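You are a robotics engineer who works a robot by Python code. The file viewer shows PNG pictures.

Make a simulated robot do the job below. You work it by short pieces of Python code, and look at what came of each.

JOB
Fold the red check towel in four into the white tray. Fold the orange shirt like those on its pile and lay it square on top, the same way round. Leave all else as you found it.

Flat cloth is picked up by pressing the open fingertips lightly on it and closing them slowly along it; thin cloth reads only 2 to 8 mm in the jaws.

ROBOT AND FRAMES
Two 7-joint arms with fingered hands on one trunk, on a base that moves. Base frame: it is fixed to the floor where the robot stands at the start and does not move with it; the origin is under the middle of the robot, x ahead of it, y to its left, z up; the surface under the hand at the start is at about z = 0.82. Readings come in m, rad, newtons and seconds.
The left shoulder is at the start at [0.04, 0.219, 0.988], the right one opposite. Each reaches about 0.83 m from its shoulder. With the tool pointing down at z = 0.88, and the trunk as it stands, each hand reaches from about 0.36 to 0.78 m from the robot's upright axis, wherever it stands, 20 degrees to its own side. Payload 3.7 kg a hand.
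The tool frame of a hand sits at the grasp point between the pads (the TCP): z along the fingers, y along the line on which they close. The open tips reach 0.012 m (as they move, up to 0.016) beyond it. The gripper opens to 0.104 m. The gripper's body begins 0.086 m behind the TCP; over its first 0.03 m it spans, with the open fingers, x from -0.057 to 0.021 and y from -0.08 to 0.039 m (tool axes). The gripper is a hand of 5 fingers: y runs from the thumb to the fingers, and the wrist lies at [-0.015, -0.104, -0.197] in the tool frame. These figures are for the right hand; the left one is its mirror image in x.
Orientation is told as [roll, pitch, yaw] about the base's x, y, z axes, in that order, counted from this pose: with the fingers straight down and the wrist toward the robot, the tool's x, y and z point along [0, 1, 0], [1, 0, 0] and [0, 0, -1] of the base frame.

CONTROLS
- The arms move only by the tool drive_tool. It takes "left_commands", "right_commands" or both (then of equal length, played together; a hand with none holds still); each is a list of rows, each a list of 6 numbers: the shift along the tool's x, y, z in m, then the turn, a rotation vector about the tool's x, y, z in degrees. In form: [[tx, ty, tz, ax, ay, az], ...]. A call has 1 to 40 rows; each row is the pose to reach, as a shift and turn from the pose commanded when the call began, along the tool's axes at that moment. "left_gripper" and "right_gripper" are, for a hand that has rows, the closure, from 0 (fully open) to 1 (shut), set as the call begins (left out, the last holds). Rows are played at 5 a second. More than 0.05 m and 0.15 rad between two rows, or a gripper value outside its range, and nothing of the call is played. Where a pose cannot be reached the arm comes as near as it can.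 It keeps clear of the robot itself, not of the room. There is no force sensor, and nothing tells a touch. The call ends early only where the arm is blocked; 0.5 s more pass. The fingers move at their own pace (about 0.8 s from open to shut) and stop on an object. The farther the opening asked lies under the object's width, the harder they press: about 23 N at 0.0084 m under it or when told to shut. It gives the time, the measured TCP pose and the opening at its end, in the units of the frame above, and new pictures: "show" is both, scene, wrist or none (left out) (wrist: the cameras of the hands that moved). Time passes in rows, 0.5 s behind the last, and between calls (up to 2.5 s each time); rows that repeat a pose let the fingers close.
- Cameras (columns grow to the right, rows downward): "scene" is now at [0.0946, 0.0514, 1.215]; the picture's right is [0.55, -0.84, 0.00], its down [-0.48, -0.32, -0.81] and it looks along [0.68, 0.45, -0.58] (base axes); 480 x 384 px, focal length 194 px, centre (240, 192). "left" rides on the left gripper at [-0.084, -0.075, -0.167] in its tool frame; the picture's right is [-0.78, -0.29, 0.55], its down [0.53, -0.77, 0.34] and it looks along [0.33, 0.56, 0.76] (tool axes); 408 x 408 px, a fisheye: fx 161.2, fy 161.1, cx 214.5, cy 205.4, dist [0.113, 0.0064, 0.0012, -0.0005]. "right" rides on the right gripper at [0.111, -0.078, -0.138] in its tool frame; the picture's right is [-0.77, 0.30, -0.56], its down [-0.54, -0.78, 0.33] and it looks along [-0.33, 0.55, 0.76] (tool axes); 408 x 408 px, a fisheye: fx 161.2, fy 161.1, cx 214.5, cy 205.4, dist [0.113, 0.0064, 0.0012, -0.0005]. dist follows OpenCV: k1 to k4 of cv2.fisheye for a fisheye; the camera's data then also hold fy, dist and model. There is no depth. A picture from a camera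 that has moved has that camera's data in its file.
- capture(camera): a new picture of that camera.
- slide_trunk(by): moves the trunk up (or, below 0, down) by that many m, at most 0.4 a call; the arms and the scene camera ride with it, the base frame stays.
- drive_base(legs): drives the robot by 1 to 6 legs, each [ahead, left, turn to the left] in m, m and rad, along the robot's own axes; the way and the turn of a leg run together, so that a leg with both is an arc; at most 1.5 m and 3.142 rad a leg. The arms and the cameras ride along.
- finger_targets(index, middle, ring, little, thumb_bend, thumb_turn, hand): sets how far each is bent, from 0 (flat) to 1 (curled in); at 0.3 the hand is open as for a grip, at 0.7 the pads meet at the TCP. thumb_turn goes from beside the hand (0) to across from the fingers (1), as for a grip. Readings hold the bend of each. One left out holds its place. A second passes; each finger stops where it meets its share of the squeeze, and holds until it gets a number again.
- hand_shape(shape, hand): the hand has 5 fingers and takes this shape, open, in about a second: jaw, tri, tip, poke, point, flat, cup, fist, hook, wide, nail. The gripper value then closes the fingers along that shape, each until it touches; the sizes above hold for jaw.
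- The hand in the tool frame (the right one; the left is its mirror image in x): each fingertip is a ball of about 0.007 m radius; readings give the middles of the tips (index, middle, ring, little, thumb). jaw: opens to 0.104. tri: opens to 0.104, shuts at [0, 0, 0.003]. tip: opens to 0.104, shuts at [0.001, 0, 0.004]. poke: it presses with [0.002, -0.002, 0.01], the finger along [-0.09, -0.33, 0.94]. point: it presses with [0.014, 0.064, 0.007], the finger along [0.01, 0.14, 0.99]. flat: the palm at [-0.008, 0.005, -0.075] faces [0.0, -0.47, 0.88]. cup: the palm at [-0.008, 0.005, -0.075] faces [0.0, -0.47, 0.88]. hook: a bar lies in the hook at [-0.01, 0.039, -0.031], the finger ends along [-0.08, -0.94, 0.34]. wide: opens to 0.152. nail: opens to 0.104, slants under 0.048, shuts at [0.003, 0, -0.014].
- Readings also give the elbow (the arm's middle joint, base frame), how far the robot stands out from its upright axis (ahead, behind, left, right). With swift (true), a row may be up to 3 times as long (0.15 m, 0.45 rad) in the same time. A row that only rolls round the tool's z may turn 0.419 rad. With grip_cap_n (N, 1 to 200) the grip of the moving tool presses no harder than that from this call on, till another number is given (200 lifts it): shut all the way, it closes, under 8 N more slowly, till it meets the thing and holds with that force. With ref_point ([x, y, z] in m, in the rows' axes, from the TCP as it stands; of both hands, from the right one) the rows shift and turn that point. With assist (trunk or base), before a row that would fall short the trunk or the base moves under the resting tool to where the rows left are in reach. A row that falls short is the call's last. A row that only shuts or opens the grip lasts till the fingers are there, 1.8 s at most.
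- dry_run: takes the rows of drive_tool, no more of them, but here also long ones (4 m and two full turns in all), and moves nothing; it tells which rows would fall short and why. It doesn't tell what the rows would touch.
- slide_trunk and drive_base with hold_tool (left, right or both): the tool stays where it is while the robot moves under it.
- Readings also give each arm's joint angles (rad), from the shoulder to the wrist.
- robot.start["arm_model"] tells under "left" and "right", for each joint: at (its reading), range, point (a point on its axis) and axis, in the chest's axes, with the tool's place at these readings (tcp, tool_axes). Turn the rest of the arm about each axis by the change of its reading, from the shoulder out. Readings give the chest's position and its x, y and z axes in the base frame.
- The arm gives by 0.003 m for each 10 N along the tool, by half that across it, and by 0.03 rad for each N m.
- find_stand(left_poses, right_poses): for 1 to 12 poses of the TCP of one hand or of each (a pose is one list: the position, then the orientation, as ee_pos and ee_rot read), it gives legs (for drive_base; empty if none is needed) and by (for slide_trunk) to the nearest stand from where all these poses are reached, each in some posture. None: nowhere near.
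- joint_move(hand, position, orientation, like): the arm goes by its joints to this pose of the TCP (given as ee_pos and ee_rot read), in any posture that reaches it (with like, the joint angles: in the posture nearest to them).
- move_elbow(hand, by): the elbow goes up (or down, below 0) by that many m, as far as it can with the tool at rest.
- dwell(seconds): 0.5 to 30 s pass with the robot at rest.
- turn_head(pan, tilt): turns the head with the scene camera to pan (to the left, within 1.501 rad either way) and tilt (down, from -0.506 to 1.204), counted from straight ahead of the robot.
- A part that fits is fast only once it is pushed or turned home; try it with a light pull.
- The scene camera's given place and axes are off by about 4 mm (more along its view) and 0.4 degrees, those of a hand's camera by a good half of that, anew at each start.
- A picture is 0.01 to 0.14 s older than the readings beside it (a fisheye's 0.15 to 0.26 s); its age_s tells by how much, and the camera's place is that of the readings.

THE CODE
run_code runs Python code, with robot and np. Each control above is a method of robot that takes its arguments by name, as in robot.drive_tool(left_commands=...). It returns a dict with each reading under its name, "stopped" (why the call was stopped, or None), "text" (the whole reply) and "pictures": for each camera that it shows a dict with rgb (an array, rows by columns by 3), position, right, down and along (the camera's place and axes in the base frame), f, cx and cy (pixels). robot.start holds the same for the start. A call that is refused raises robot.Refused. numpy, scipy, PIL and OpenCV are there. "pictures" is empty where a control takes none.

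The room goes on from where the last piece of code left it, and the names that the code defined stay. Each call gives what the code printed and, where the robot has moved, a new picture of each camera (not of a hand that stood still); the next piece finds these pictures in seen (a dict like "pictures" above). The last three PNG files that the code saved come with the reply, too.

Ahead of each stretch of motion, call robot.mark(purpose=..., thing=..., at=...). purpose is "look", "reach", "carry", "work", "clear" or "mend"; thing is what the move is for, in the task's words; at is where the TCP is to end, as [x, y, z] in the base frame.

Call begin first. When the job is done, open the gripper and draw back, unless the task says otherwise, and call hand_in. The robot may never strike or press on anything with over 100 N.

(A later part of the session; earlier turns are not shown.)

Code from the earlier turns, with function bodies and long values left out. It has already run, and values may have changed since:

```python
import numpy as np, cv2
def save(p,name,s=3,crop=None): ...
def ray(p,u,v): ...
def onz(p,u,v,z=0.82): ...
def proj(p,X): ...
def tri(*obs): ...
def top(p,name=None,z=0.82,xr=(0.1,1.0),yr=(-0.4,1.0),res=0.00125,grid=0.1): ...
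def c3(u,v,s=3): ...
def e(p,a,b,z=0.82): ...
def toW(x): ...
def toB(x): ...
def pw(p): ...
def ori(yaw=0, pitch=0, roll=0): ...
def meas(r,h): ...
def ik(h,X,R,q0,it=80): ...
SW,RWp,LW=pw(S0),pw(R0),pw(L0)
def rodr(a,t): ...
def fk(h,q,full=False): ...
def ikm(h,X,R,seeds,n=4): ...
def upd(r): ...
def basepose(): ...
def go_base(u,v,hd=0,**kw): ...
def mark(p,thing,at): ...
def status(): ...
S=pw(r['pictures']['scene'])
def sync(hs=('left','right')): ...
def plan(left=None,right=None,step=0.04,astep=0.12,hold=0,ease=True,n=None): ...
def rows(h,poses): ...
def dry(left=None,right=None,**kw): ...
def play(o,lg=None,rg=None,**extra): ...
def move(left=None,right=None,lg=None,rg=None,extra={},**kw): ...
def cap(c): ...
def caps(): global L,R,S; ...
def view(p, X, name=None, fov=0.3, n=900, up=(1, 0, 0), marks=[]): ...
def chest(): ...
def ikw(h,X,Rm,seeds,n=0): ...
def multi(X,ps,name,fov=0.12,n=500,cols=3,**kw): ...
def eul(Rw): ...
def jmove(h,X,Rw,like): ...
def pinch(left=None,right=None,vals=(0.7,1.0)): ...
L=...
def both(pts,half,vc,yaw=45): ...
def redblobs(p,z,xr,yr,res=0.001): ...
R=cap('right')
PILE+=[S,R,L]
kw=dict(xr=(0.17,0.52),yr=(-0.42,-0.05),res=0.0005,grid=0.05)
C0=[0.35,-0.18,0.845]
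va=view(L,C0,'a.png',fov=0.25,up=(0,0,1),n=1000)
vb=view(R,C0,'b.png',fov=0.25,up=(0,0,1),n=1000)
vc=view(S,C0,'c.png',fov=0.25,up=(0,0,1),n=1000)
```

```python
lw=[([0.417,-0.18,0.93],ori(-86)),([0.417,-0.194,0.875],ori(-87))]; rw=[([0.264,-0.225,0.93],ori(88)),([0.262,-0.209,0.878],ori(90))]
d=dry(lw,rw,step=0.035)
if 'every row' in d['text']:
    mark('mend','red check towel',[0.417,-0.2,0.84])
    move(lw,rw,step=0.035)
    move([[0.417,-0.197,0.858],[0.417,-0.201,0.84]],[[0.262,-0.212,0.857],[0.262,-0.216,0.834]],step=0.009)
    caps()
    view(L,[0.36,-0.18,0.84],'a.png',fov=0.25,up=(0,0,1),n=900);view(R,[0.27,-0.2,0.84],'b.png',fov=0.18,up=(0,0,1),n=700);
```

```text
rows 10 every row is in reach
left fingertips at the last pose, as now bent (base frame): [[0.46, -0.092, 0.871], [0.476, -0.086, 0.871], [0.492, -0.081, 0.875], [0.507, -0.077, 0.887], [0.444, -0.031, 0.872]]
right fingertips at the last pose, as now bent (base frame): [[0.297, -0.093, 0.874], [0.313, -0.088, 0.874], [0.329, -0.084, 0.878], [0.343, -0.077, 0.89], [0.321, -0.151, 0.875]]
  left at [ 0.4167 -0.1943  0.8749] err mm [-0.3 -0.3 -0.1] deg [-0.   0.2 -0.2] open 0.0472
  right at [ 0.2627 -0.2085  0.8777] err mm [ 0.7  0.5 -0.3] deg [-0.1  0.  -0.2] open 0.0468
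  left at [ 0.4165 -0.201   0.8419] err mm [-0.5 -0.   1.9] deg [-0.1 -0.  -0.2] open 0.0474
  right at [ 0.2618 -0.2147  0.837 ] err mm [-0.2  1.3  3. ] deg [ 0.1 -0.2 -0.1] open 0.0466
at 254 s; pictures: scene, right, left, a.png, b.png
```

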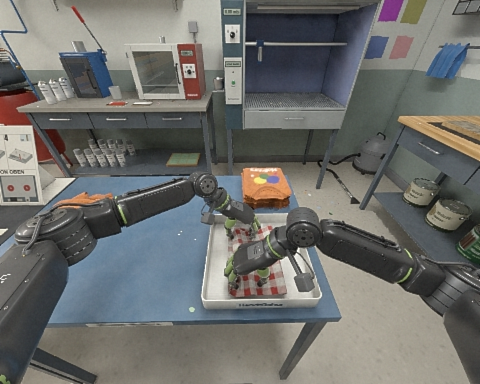

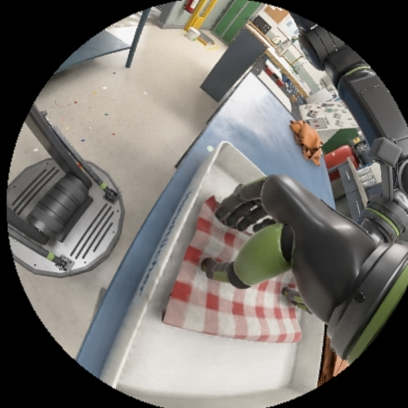

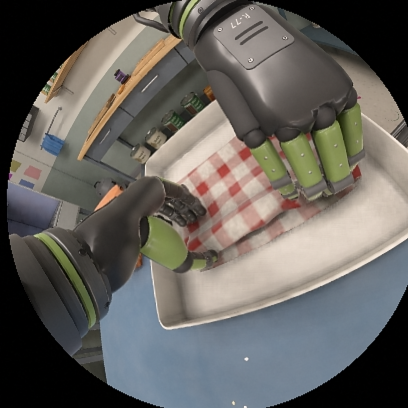

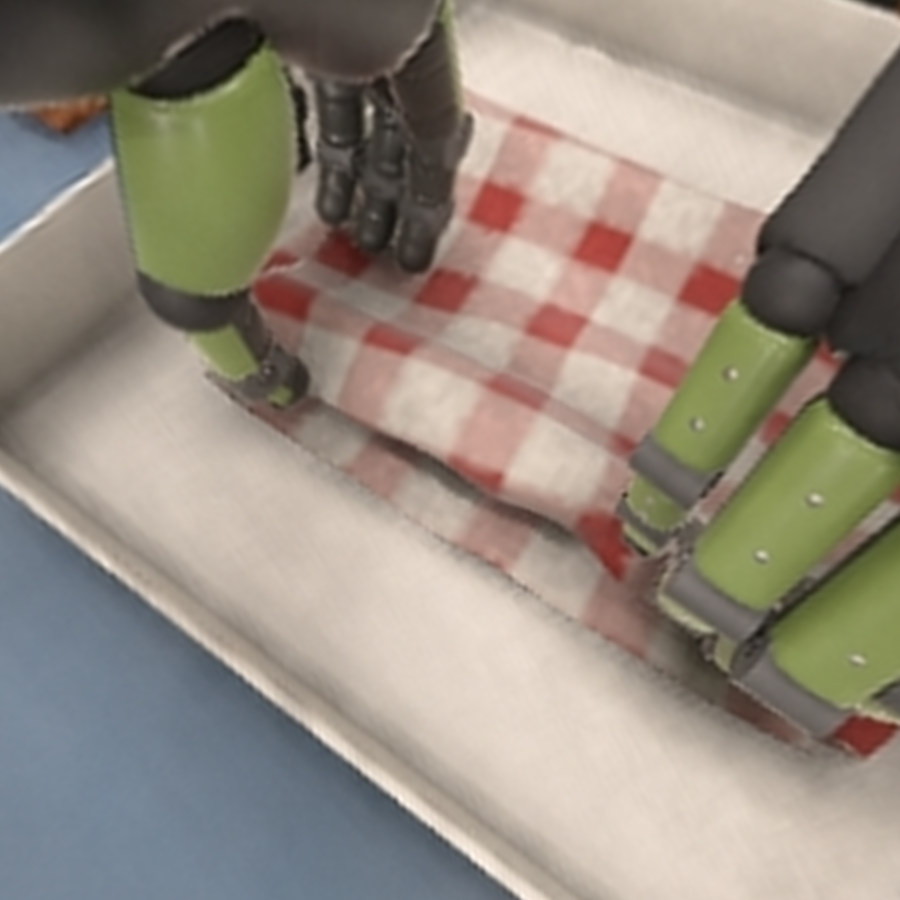

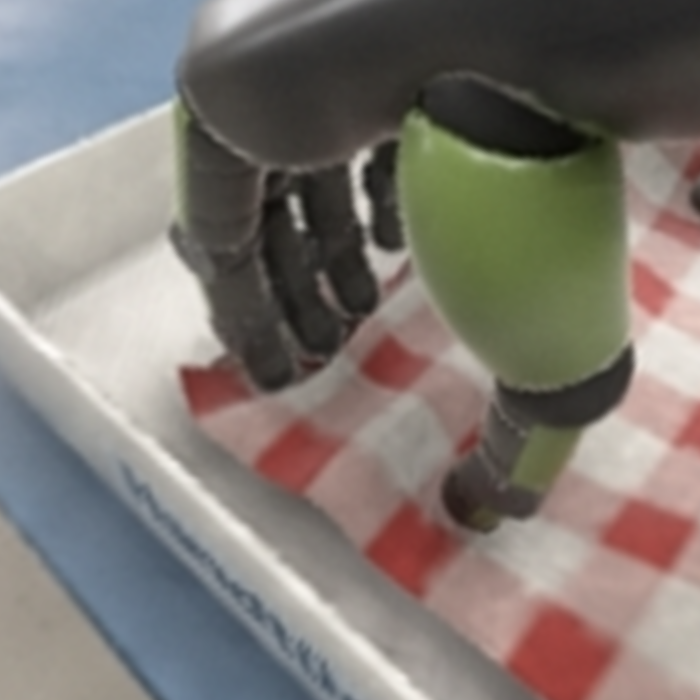

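```python
upd(robot.dwell(seconds=2.0))
mark('clear','red check towel',[0.417,-0.17,0.93])
move([([0.417,-0.203,0.87],ori(-87)),([0.42,-0.15,0.94],ori(-80))],[([0.262,-0.216,0.87],ori(90)),([0.28,-0.29,0.95],ori(75))],step=0.025)
caps()
C0=[0.35,-0.2,0.84]
va=view(L,C0,'a.png',fov=0.27,up=(0,0,1),n=1000);vb=view(R,C0,'b.png',fov=0.27,up=(0,0,1),n=900);vc=view(S,C0,'c.png',fov=0.27,up=(0,0,1),n=700)
```

```text
left at [ 0.42   -0.1504  0.94  ] err mm [-0.  -0.4 -0. ] deg [-0.1  0.1 -0.1] open 0.0462
  right at [ 0.2803 -0.2902  0.9505] err mm [ 0.3 -0.2  0.5] deg [-0.1 -0.1  0.2] open 0.0476
at 258 s; pictures: scene, right, left, a.png, b.png, c.png
```

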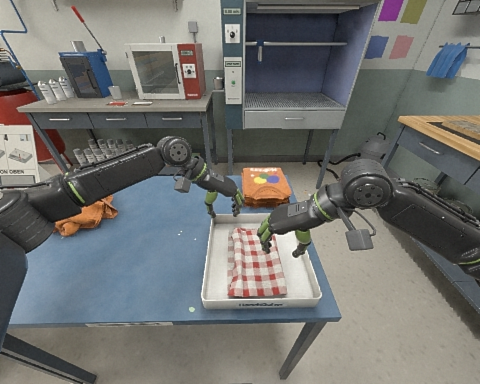

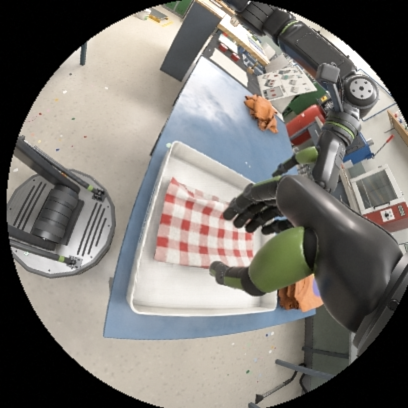

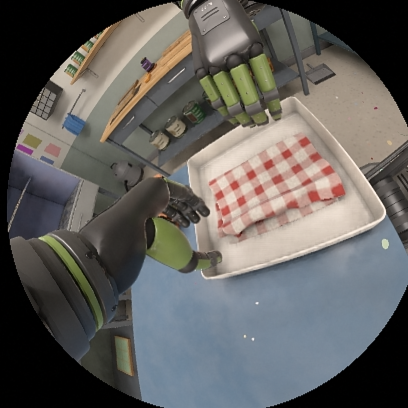

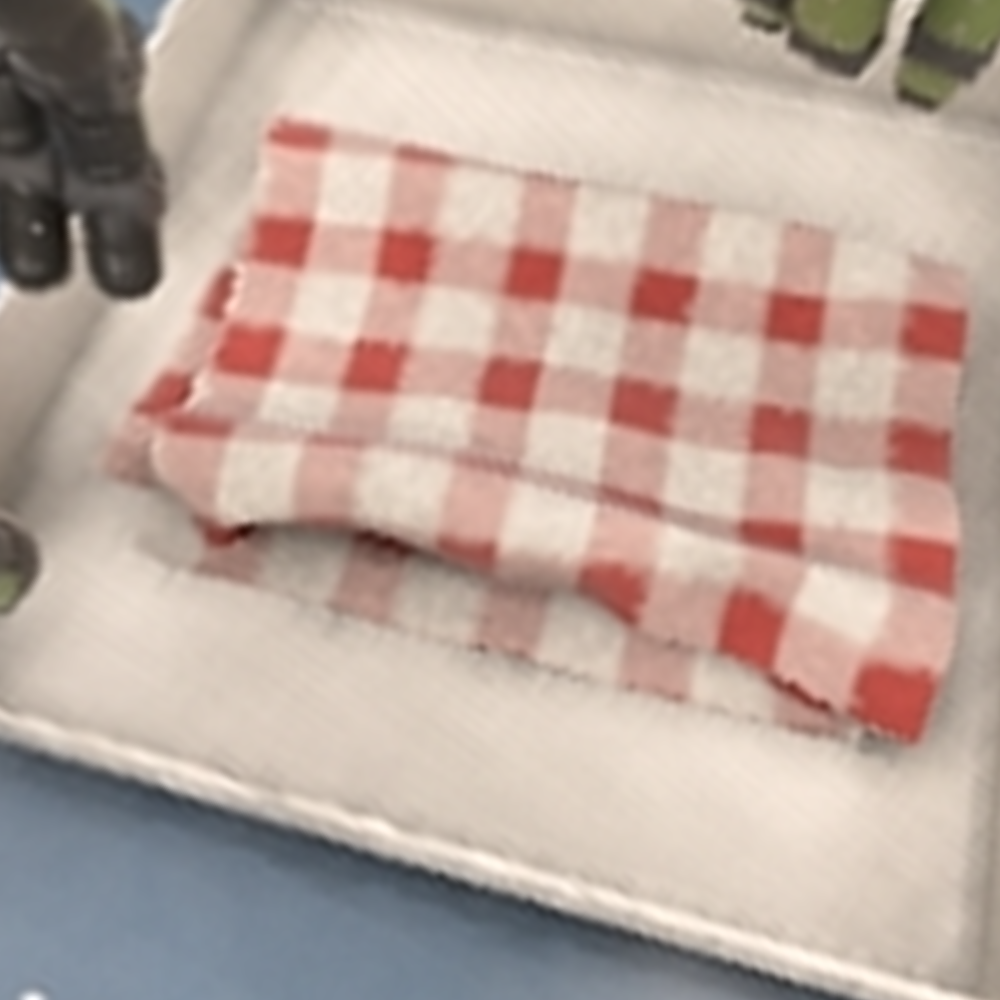

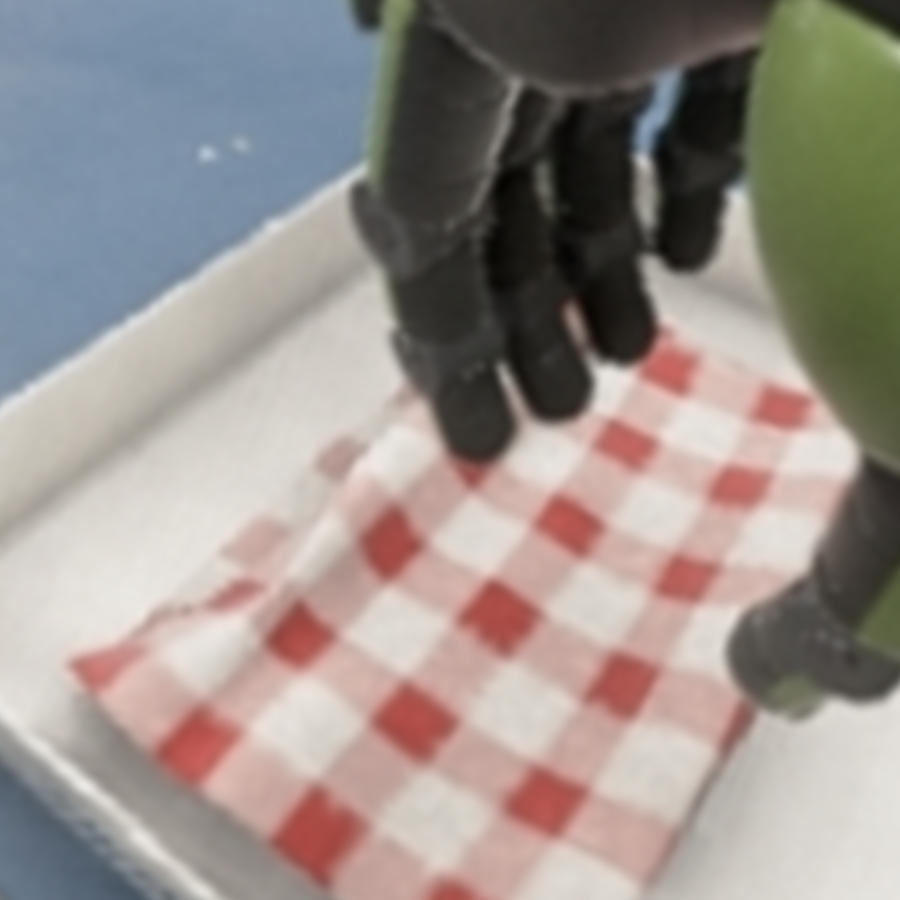

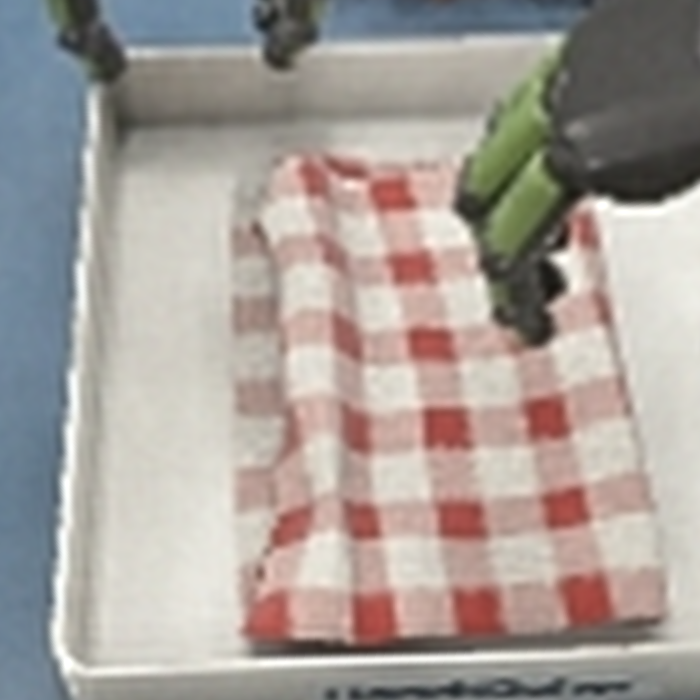

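```python
mark('mend','red check towel',[0.405,-0.225,0.856])
move([([0.407,-0.183,0.885],ori(-87,15)),([0.407,-0.186,0.856],ori(-87,15))],None,step=0.02)
move([[0.407,-0.226,0.856]],None,step=0.01)
L=cap('left'); view(L,[0.39,-0.19,0.84],'b.png',fov=0.18,up=(0,0,1),n=800);
```

```text
left at [ 0.4067 -0.1866  0.8555] err mm [-0.3 -0.6 -0.5] deg [ 0.1 -0.   0.2] open 0.0462
  left at [ 0.4062 -0.2259  0.8559] err mm [-0.8  0.1 -0.1] deg [0.2 0.  0.2] open 0.0462
at 261 s; pictures: scene, left, b.png
```

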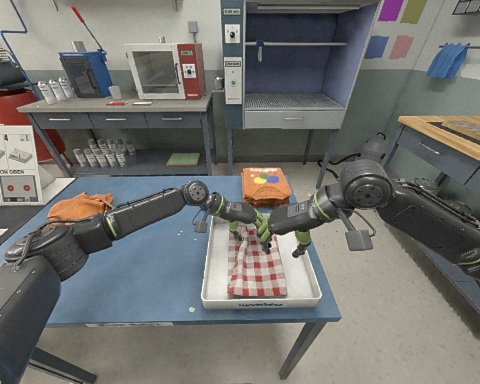

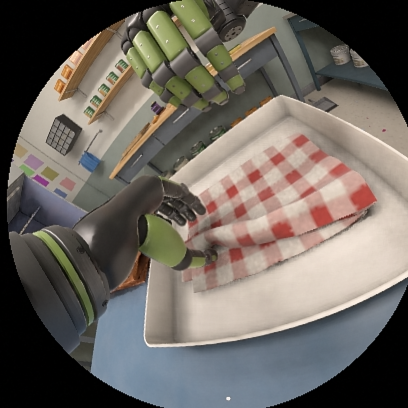

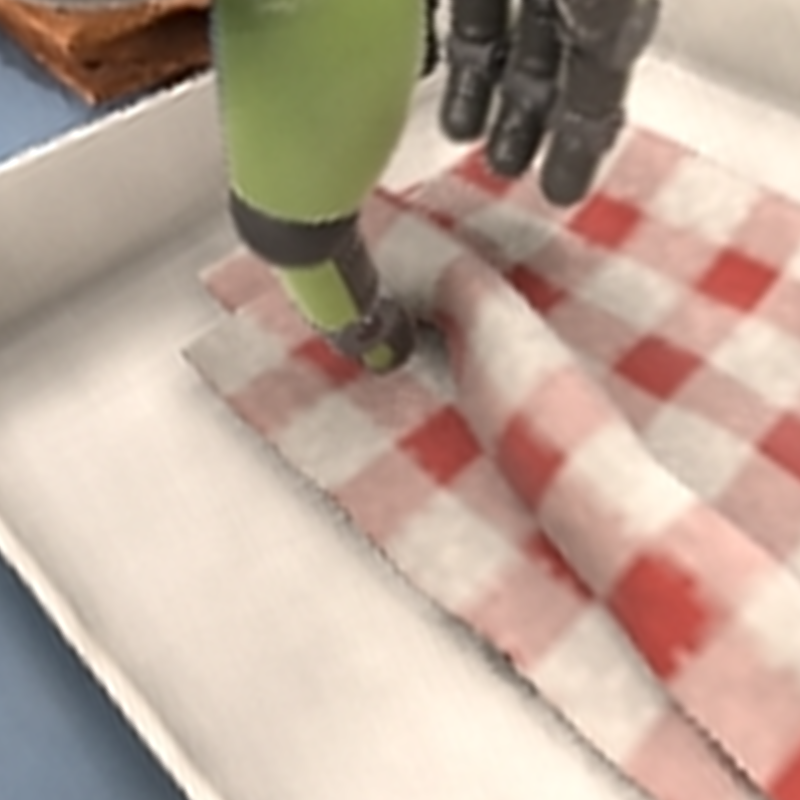

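```python
move([([0.407,-0.228,0.872],ori(-87,15)),([0.407,-0.222,0.895],ori(-87,15)),([0.41,-0.17,0.925],ori(-85,10))],None,step=0.012)
caps(); va=view(L,[0.36,-0.2,0.84],'b.png',fov=0.26,up=(0,0,1),n=1000);vc=view(S,C0,'c.png',fov=0.27,up=(0,0,1),n=700)
```

```text
left at [ 0.4095 -0.17    0.9248] err mm [-0.5  0.  -0.2] deg [-0.  -0.  -0.1] open 0.0462
at 263 s; pictures: scene, left, b.png, c.png
```

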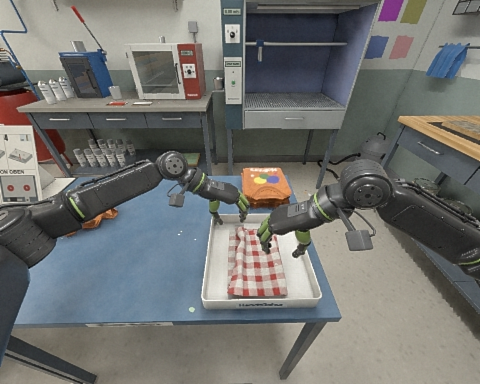

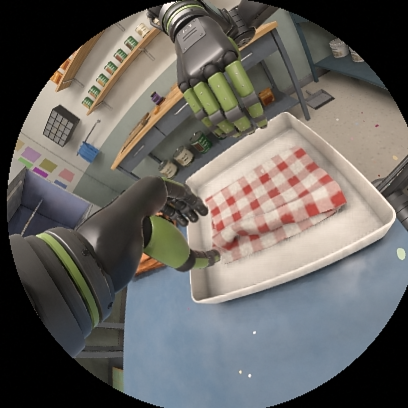

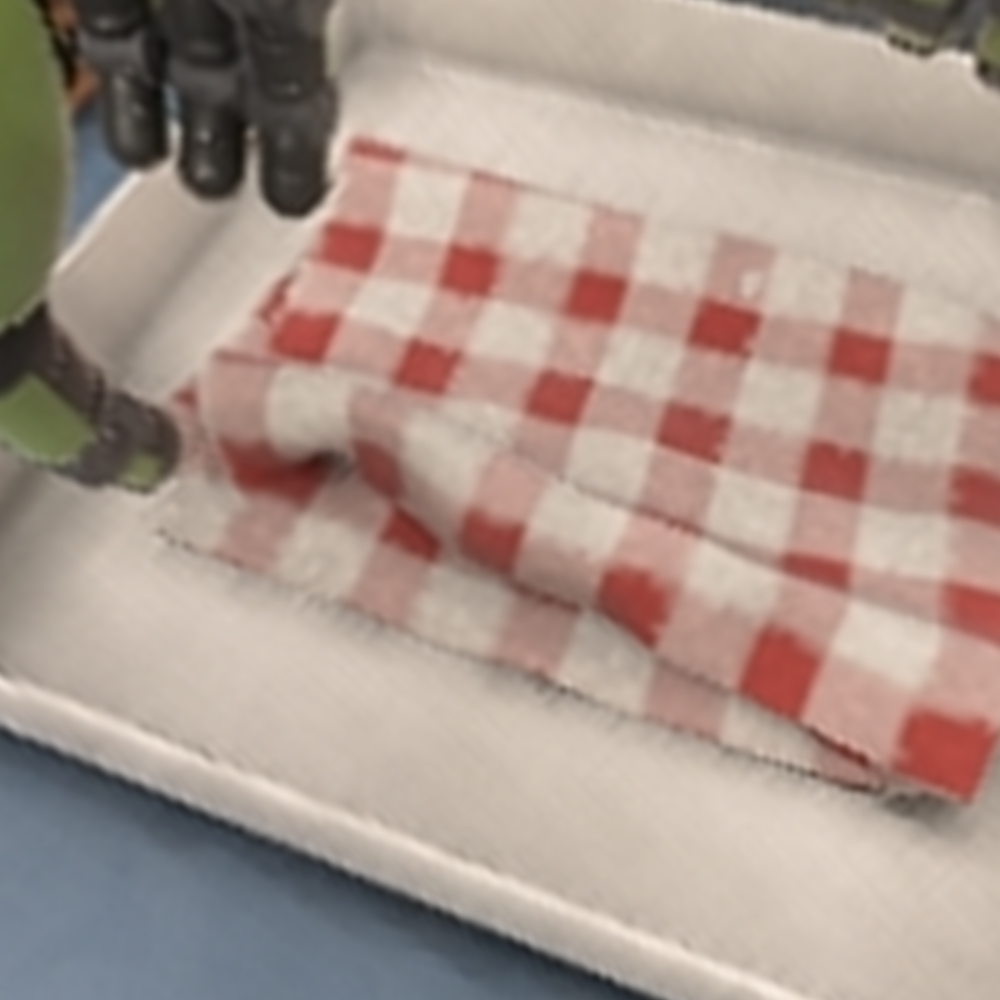

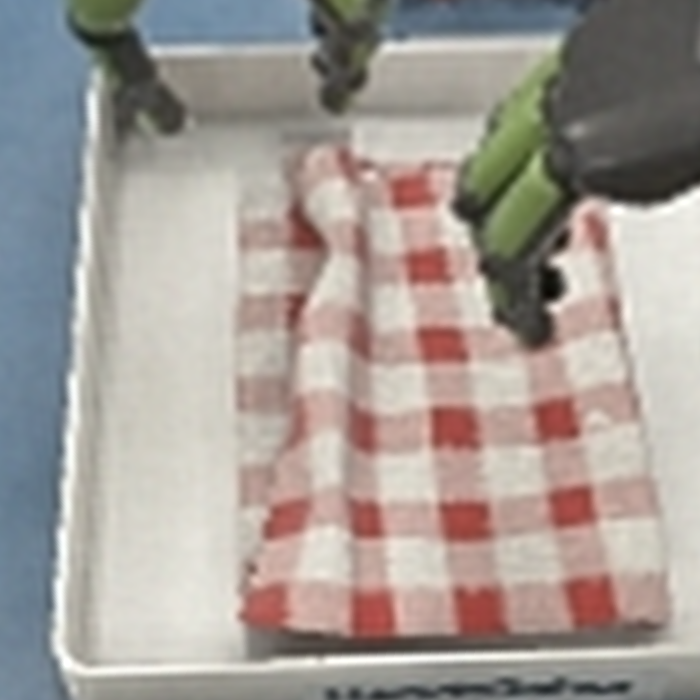

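```python
R=cap('right'); vb=view(R,[0.40,-0.2,0.84],'b.png',fov=0.2,up=(0,0,1),n=700)
print(tri((va,308,400),(vc,325,200)),tri((va,445,445),(vc,338,285)),tri((va,570,510),(vc,330,362)),tri((va,493,542),(vc,305,330)),tri((va,310,338),(vc,410,190)),tri((va,425,366),(vc,428,263)))
print(onz(va,240,488,0.831),onz(va,470,565,0.831),onz(va,160,535,0.829))
```

```text
(array([ 0.4061, -0.1925,  0.8661]), [0.0021, 0.0021]) (array([ 0.372 , -0.1974,  0.8571]), [0.003, 0.003]) (array([ 0.3381, -0.1935,  0.8532]), [0.0025, 0.0025]) (array([ 0.355 , -0.1831,  0.8476]), [0.0004, 0.0004]) (array([ 0.4279, -0.2274,  0.8443]), [0.0014, 0.0014]) (array([ 0.395 , -0.2336,  0.8386]), [0.0022, 0.0022])
[ 0.42946248 -0.18290474  0.831     ] [ 0.36197913 -0.18384249  0.831     ] [ 0.44288833 -0.16281926  0.829     ]
at 263 s; pictures: b.png
```

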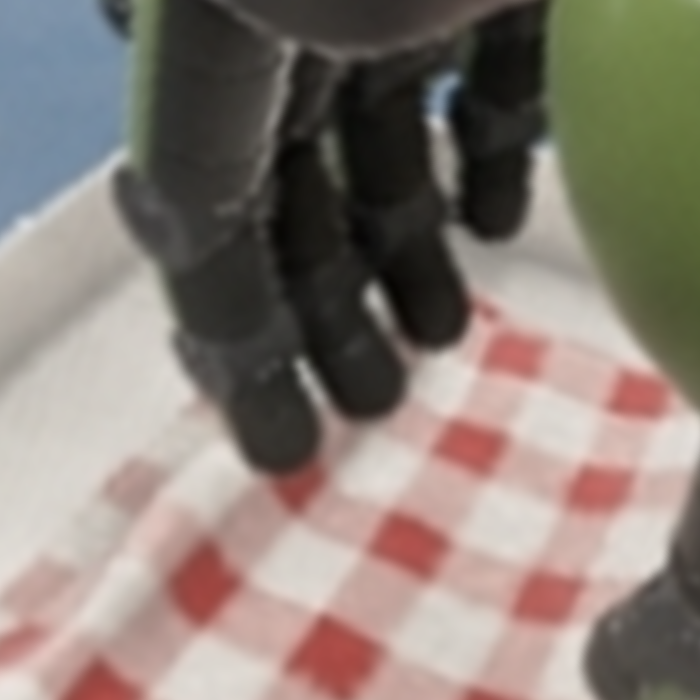

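```python
mark('mend','red check towel',[0.41,-0.168,0.865])
move([([0.409,-0.197,0.885],ori(-87)),([0.409,-0.198,0.852],ori(-87))],None,lg=0.6,step=0.018)
move([[0.409,-0.198,0.852]],None,lg=1.0,n=1,extra=dict(grip_cap_n=6))
move([[0.41,-0.19,0.868],[0.412,-0.168,0.868]],None,step=0.01)
L=cap('left'); va=view(L,[0.38,-0.18,0.845],'b.png',fov=0.2,up=(0,0,1),n=900);
```

```text
left at [ 0.4079 -0.1983  0.852 ] err mm [-1.1 -0.3 -0. ] deg [-0.2  0.1  0.2] open 0.0408
  left at [ 0.4079 -0.1983  0.8524] err mm [-1.1 -0.3  0.4] deg [-0.3  0.1  0.2] open 0.0
  left at [ 0.4115 -0.1684  0.8678] err mm [-0.5 -0.4 -0.2] deg [0.2 0.1 0.1] open 0.0
at 268 s; pictures: scene, left, b.png
```

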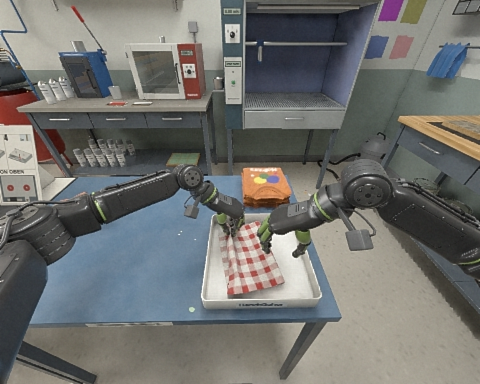

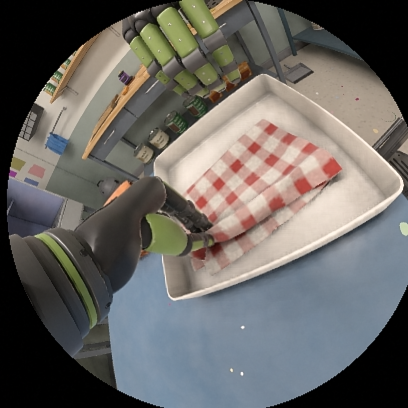

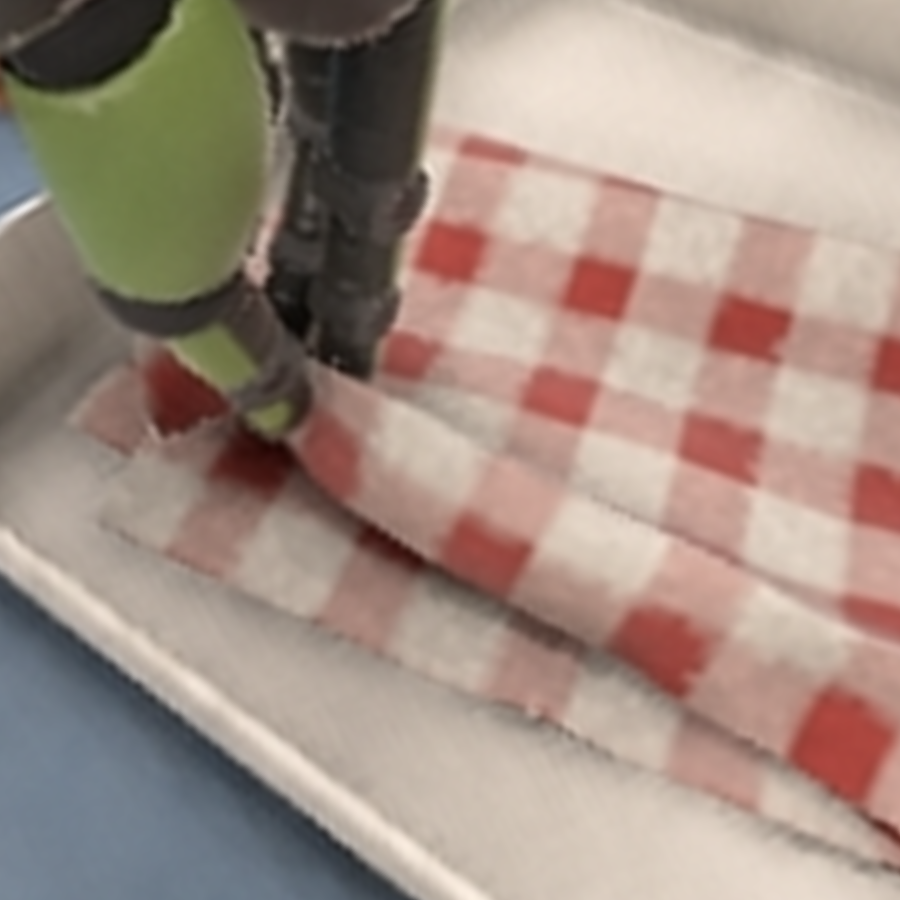

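```python
move([[0.412,-0.172,0.855],[0.411,-0.183,0.8415]],None,step=0.008)
move([[0.411,-0.181,0.8405]],None,lg=0.8,n=2)
L=cap('left'); va=view(L,[0.38,-0.18,0.845],'a.png',fov=0.2,up=(0,0,1),n=800);
move([[0.411,-0.179,0.8405]],None,lg=0.6,n=2)
L=cap('left'); va=view(L,[0.38,-0.18,0.845],'b.png',fov=0.2,up=(0,0,1),n=800);
```

```text
left at [ 0.4104 -0.1834  0.8433] err mm [-0.6 -0.4  1.8] deg [0.2 0.  0.2] open 0.0
  left at [ 0.4105 -0.1814  0.8408] err mm [-0.5 -0.4  0.3] deg [0.2 0.  0.1] open 0.0232
  left at [ 0.4104 -0.1795  0.8415] err mm [-0.6 -0.5  1. ] deg [0.1 0.  0.1] open 0.0418
at 272 s; pictures: scene, left, a.png, b.png
```

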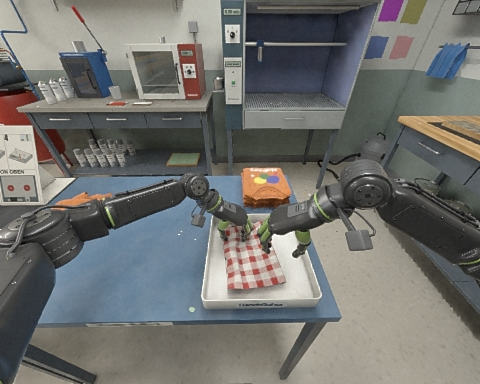

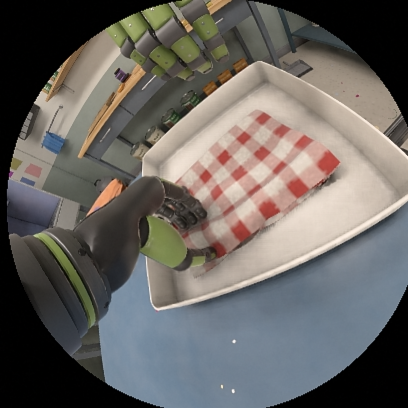

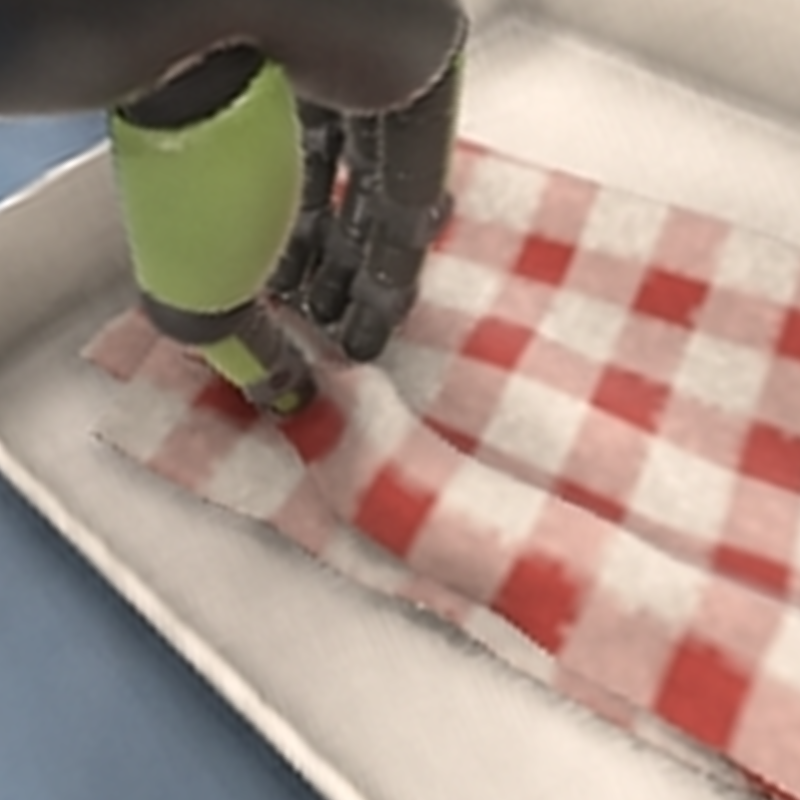

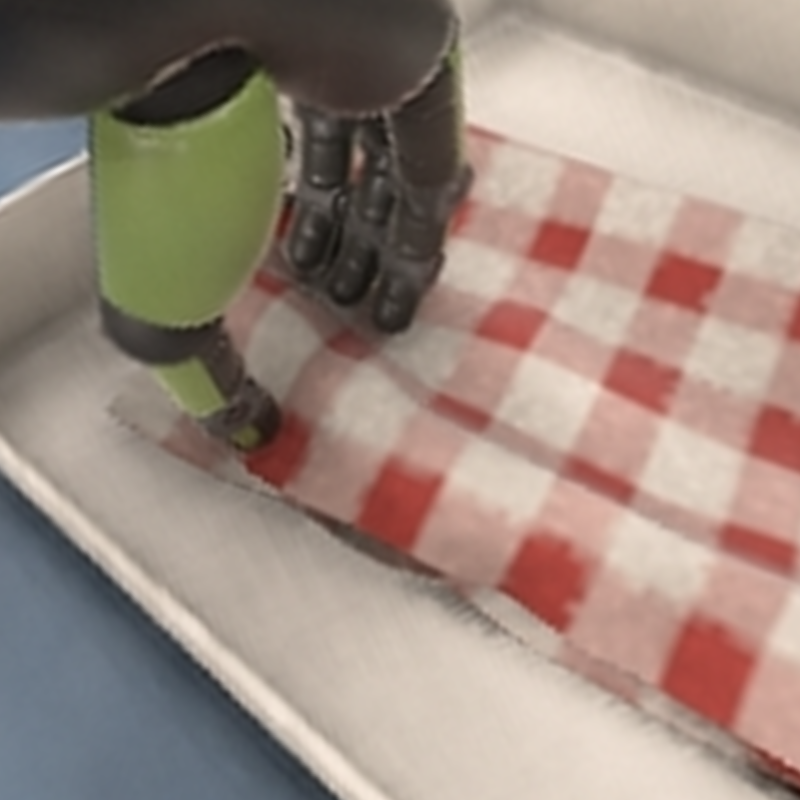

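```python
upd(robot.dwell(seconds=1.5))
mark('clear','red check towel',[0.50,-0.08,0.99])
move([([0.411,-0.179,0.875],ori(-87)),([0.43,-0.16,0.94],ori(-80)),([0.52,-0.08,0.99],ori(-45))],[None,([0.30,-0.33,0.97],ori(65)),([0.38,-0.42,1.0],ori(35))],step=0.035,extra=dict(grip_cap_n=200))
caps(); PILE+=[S,R,L]
C0=[0.35,-0.22,0.84]
multi(C0,[L,R],'a.png',fov=0.3,n=750,cols=2,up=(0,0,1))
top(S,'c.png',z=0.835,xr=(0.17,0.52),yr=(-0.42,-0.05),res=0.0005,grid=0.05);
```

```text
left at [ 0.5192 -0.0804  0.9901] err mm [-0.8 -0.4  0.1] deg [0.  0.1 0. ] open 0.0414
  right at [ 0.3796 -0.42    0.9995] err mm [-0.4  0.  -0.5] deg [-0.2  0.   0.1] open 0.0476
at 276 s; pictures: scene, right, left, a.png, c.png
```

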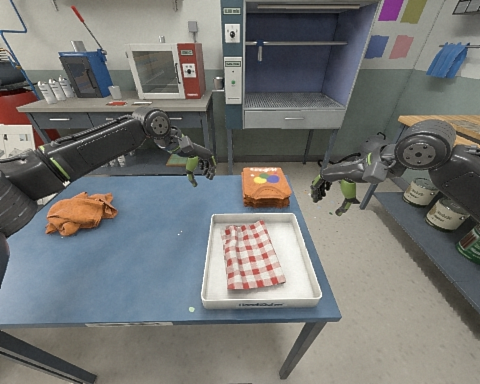

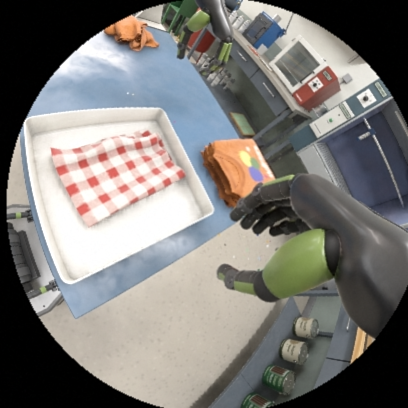

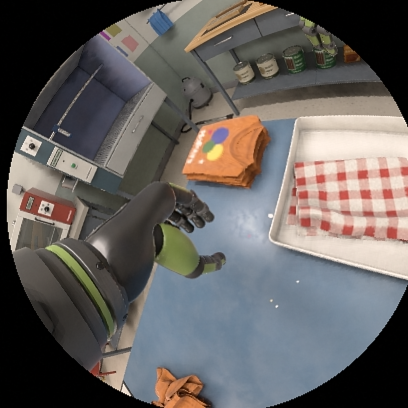

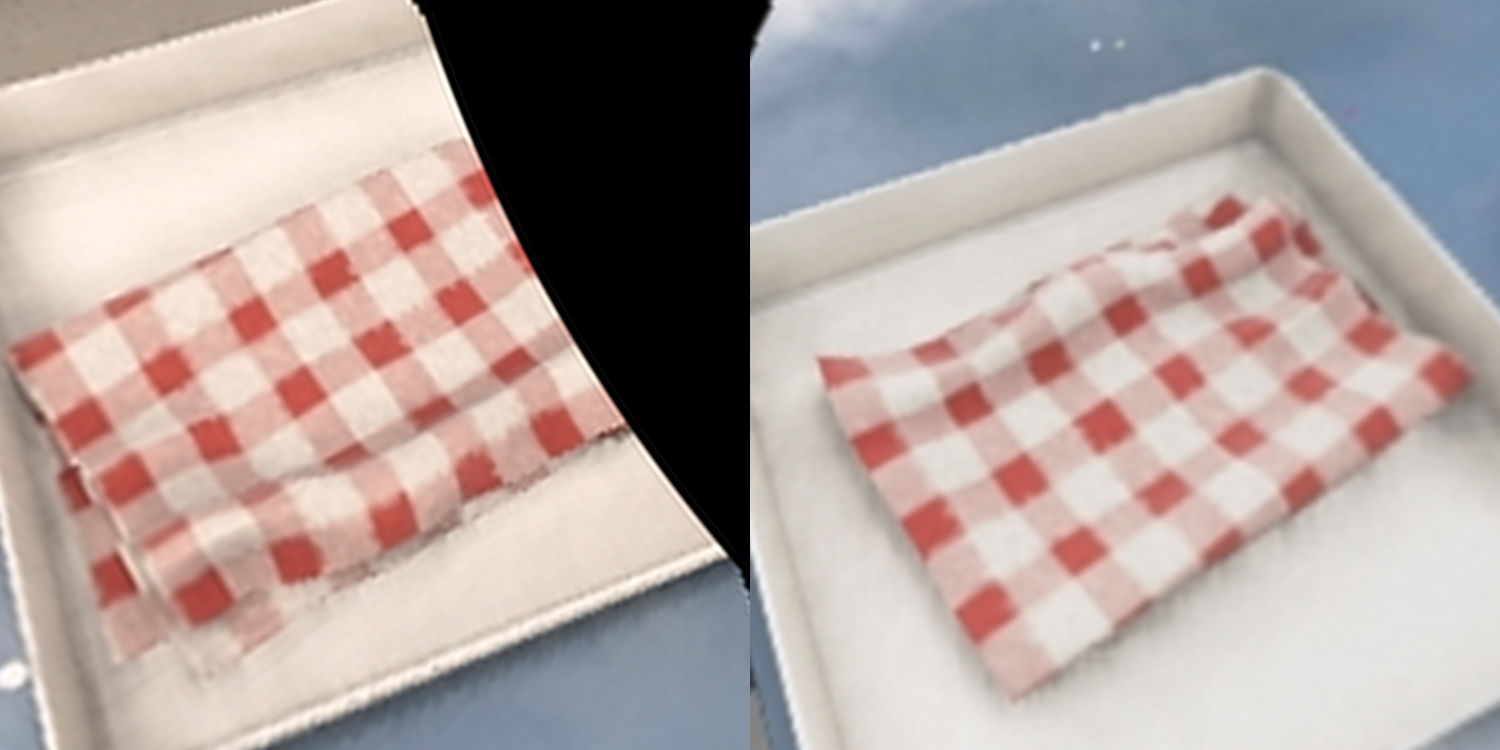

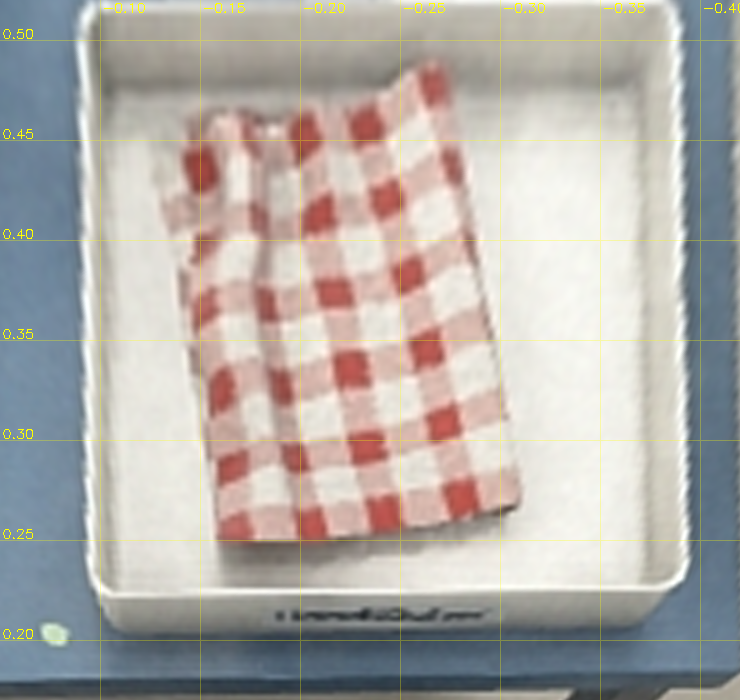

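```python
print(status())
print(len(PILE))
for i,p in enumerate(PILE): print(i,np.round(p['position'],3),np.round(p['along'],2),p['rgb'].shape)
```

```text
left [ 0.5192 -0.0804  0.9901] yaw -45.0 pitch -0.1 roll -0.1 open 0.0414 q [ 1.72  0.56 -1.55  1.25  1.71 -1.06 -0.09] elb [0.22 0.18 1.15]
right [ 0.3796 -0.42    0.9995] yaw 35.1 pitch -0.1 roll -0.1 open 0.0476 q [ 1.28  1.04 -0.89  1.94  1.44 -1.39  0.21] elb [ 0.11 -0.68  1.07]
chest [-0.095 -0.19   1.106] t 276.3
None
11
0 [ 0.013 -0.189  1.332] [ 0.79 -0.   -0.62] (384, 480, 3)
1 [ 0.156 -0.181  1.288] [ 0.36  0.67 -0.65] (408, 408, 3)
2 [ 0.013 -0.192  1.33 ] [ 0.79 -0.   -0.62] (384, 480, 3)
3 [ 0.175 -0.43   1.066] [ 0.36  0.54 -0.76] (408, 408, 3)
4 [ 0.328 -0.283  1.094] [ 0.35 -0.54 -0.76] (408, 408, 3)
5 [ 0.013 -0.19   1.332] [ 0.79 -0.   -0.62] (384, 480, 3)
6 [ 0.246 -0.352  1.165] [ 0.63  0.15 -0.76] (408, 408, 3)
7 [ 0.303 -0.053  1.181] [ 0.56 -0.32 -0.76] (408, 408, 3)
8 [ 0.013 -0.191  1.33 ] [ 0.79 -0.   -0.62] (384, 480, 3)
9 [ 0.271 -0.384  1.123] [ 0.65  0.04 -0.76] (408, 408, 3)
10 [ 0.4   -0.088  1.151] [ 0.62 -0.16 -0.77] (408, 408, 3)
at 276 s; pictures: none, as the robot has not moved
```

```python
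caps()
save(S,'s.png',2.5)
Xp=[0.67,-0.30,0.87]
vs=multi(Xp,[S,L,R,PILE[4],PILE[7],PILE[9]],'p.png',fov=0.34,n=600)
multi([0.55,0.4,0.84],[S,L,SW,LW],'h.png',fov=0.42,n=700,cols=2)
for p in (S,L,R,SW,LW,RWp): print(np.round(p['position'],3))
```

```text
[ 0.013 -0.191  1.33 ]
[ 0.4   -0.088  1.151]
[ 0.271 -0.384  1.123]
[0.106 0.021 1.215]
[0.31  0.273 1.148]
[0.376 0.034 1.194]
at 276 s; pictures: s.png, p.png, h.png
```

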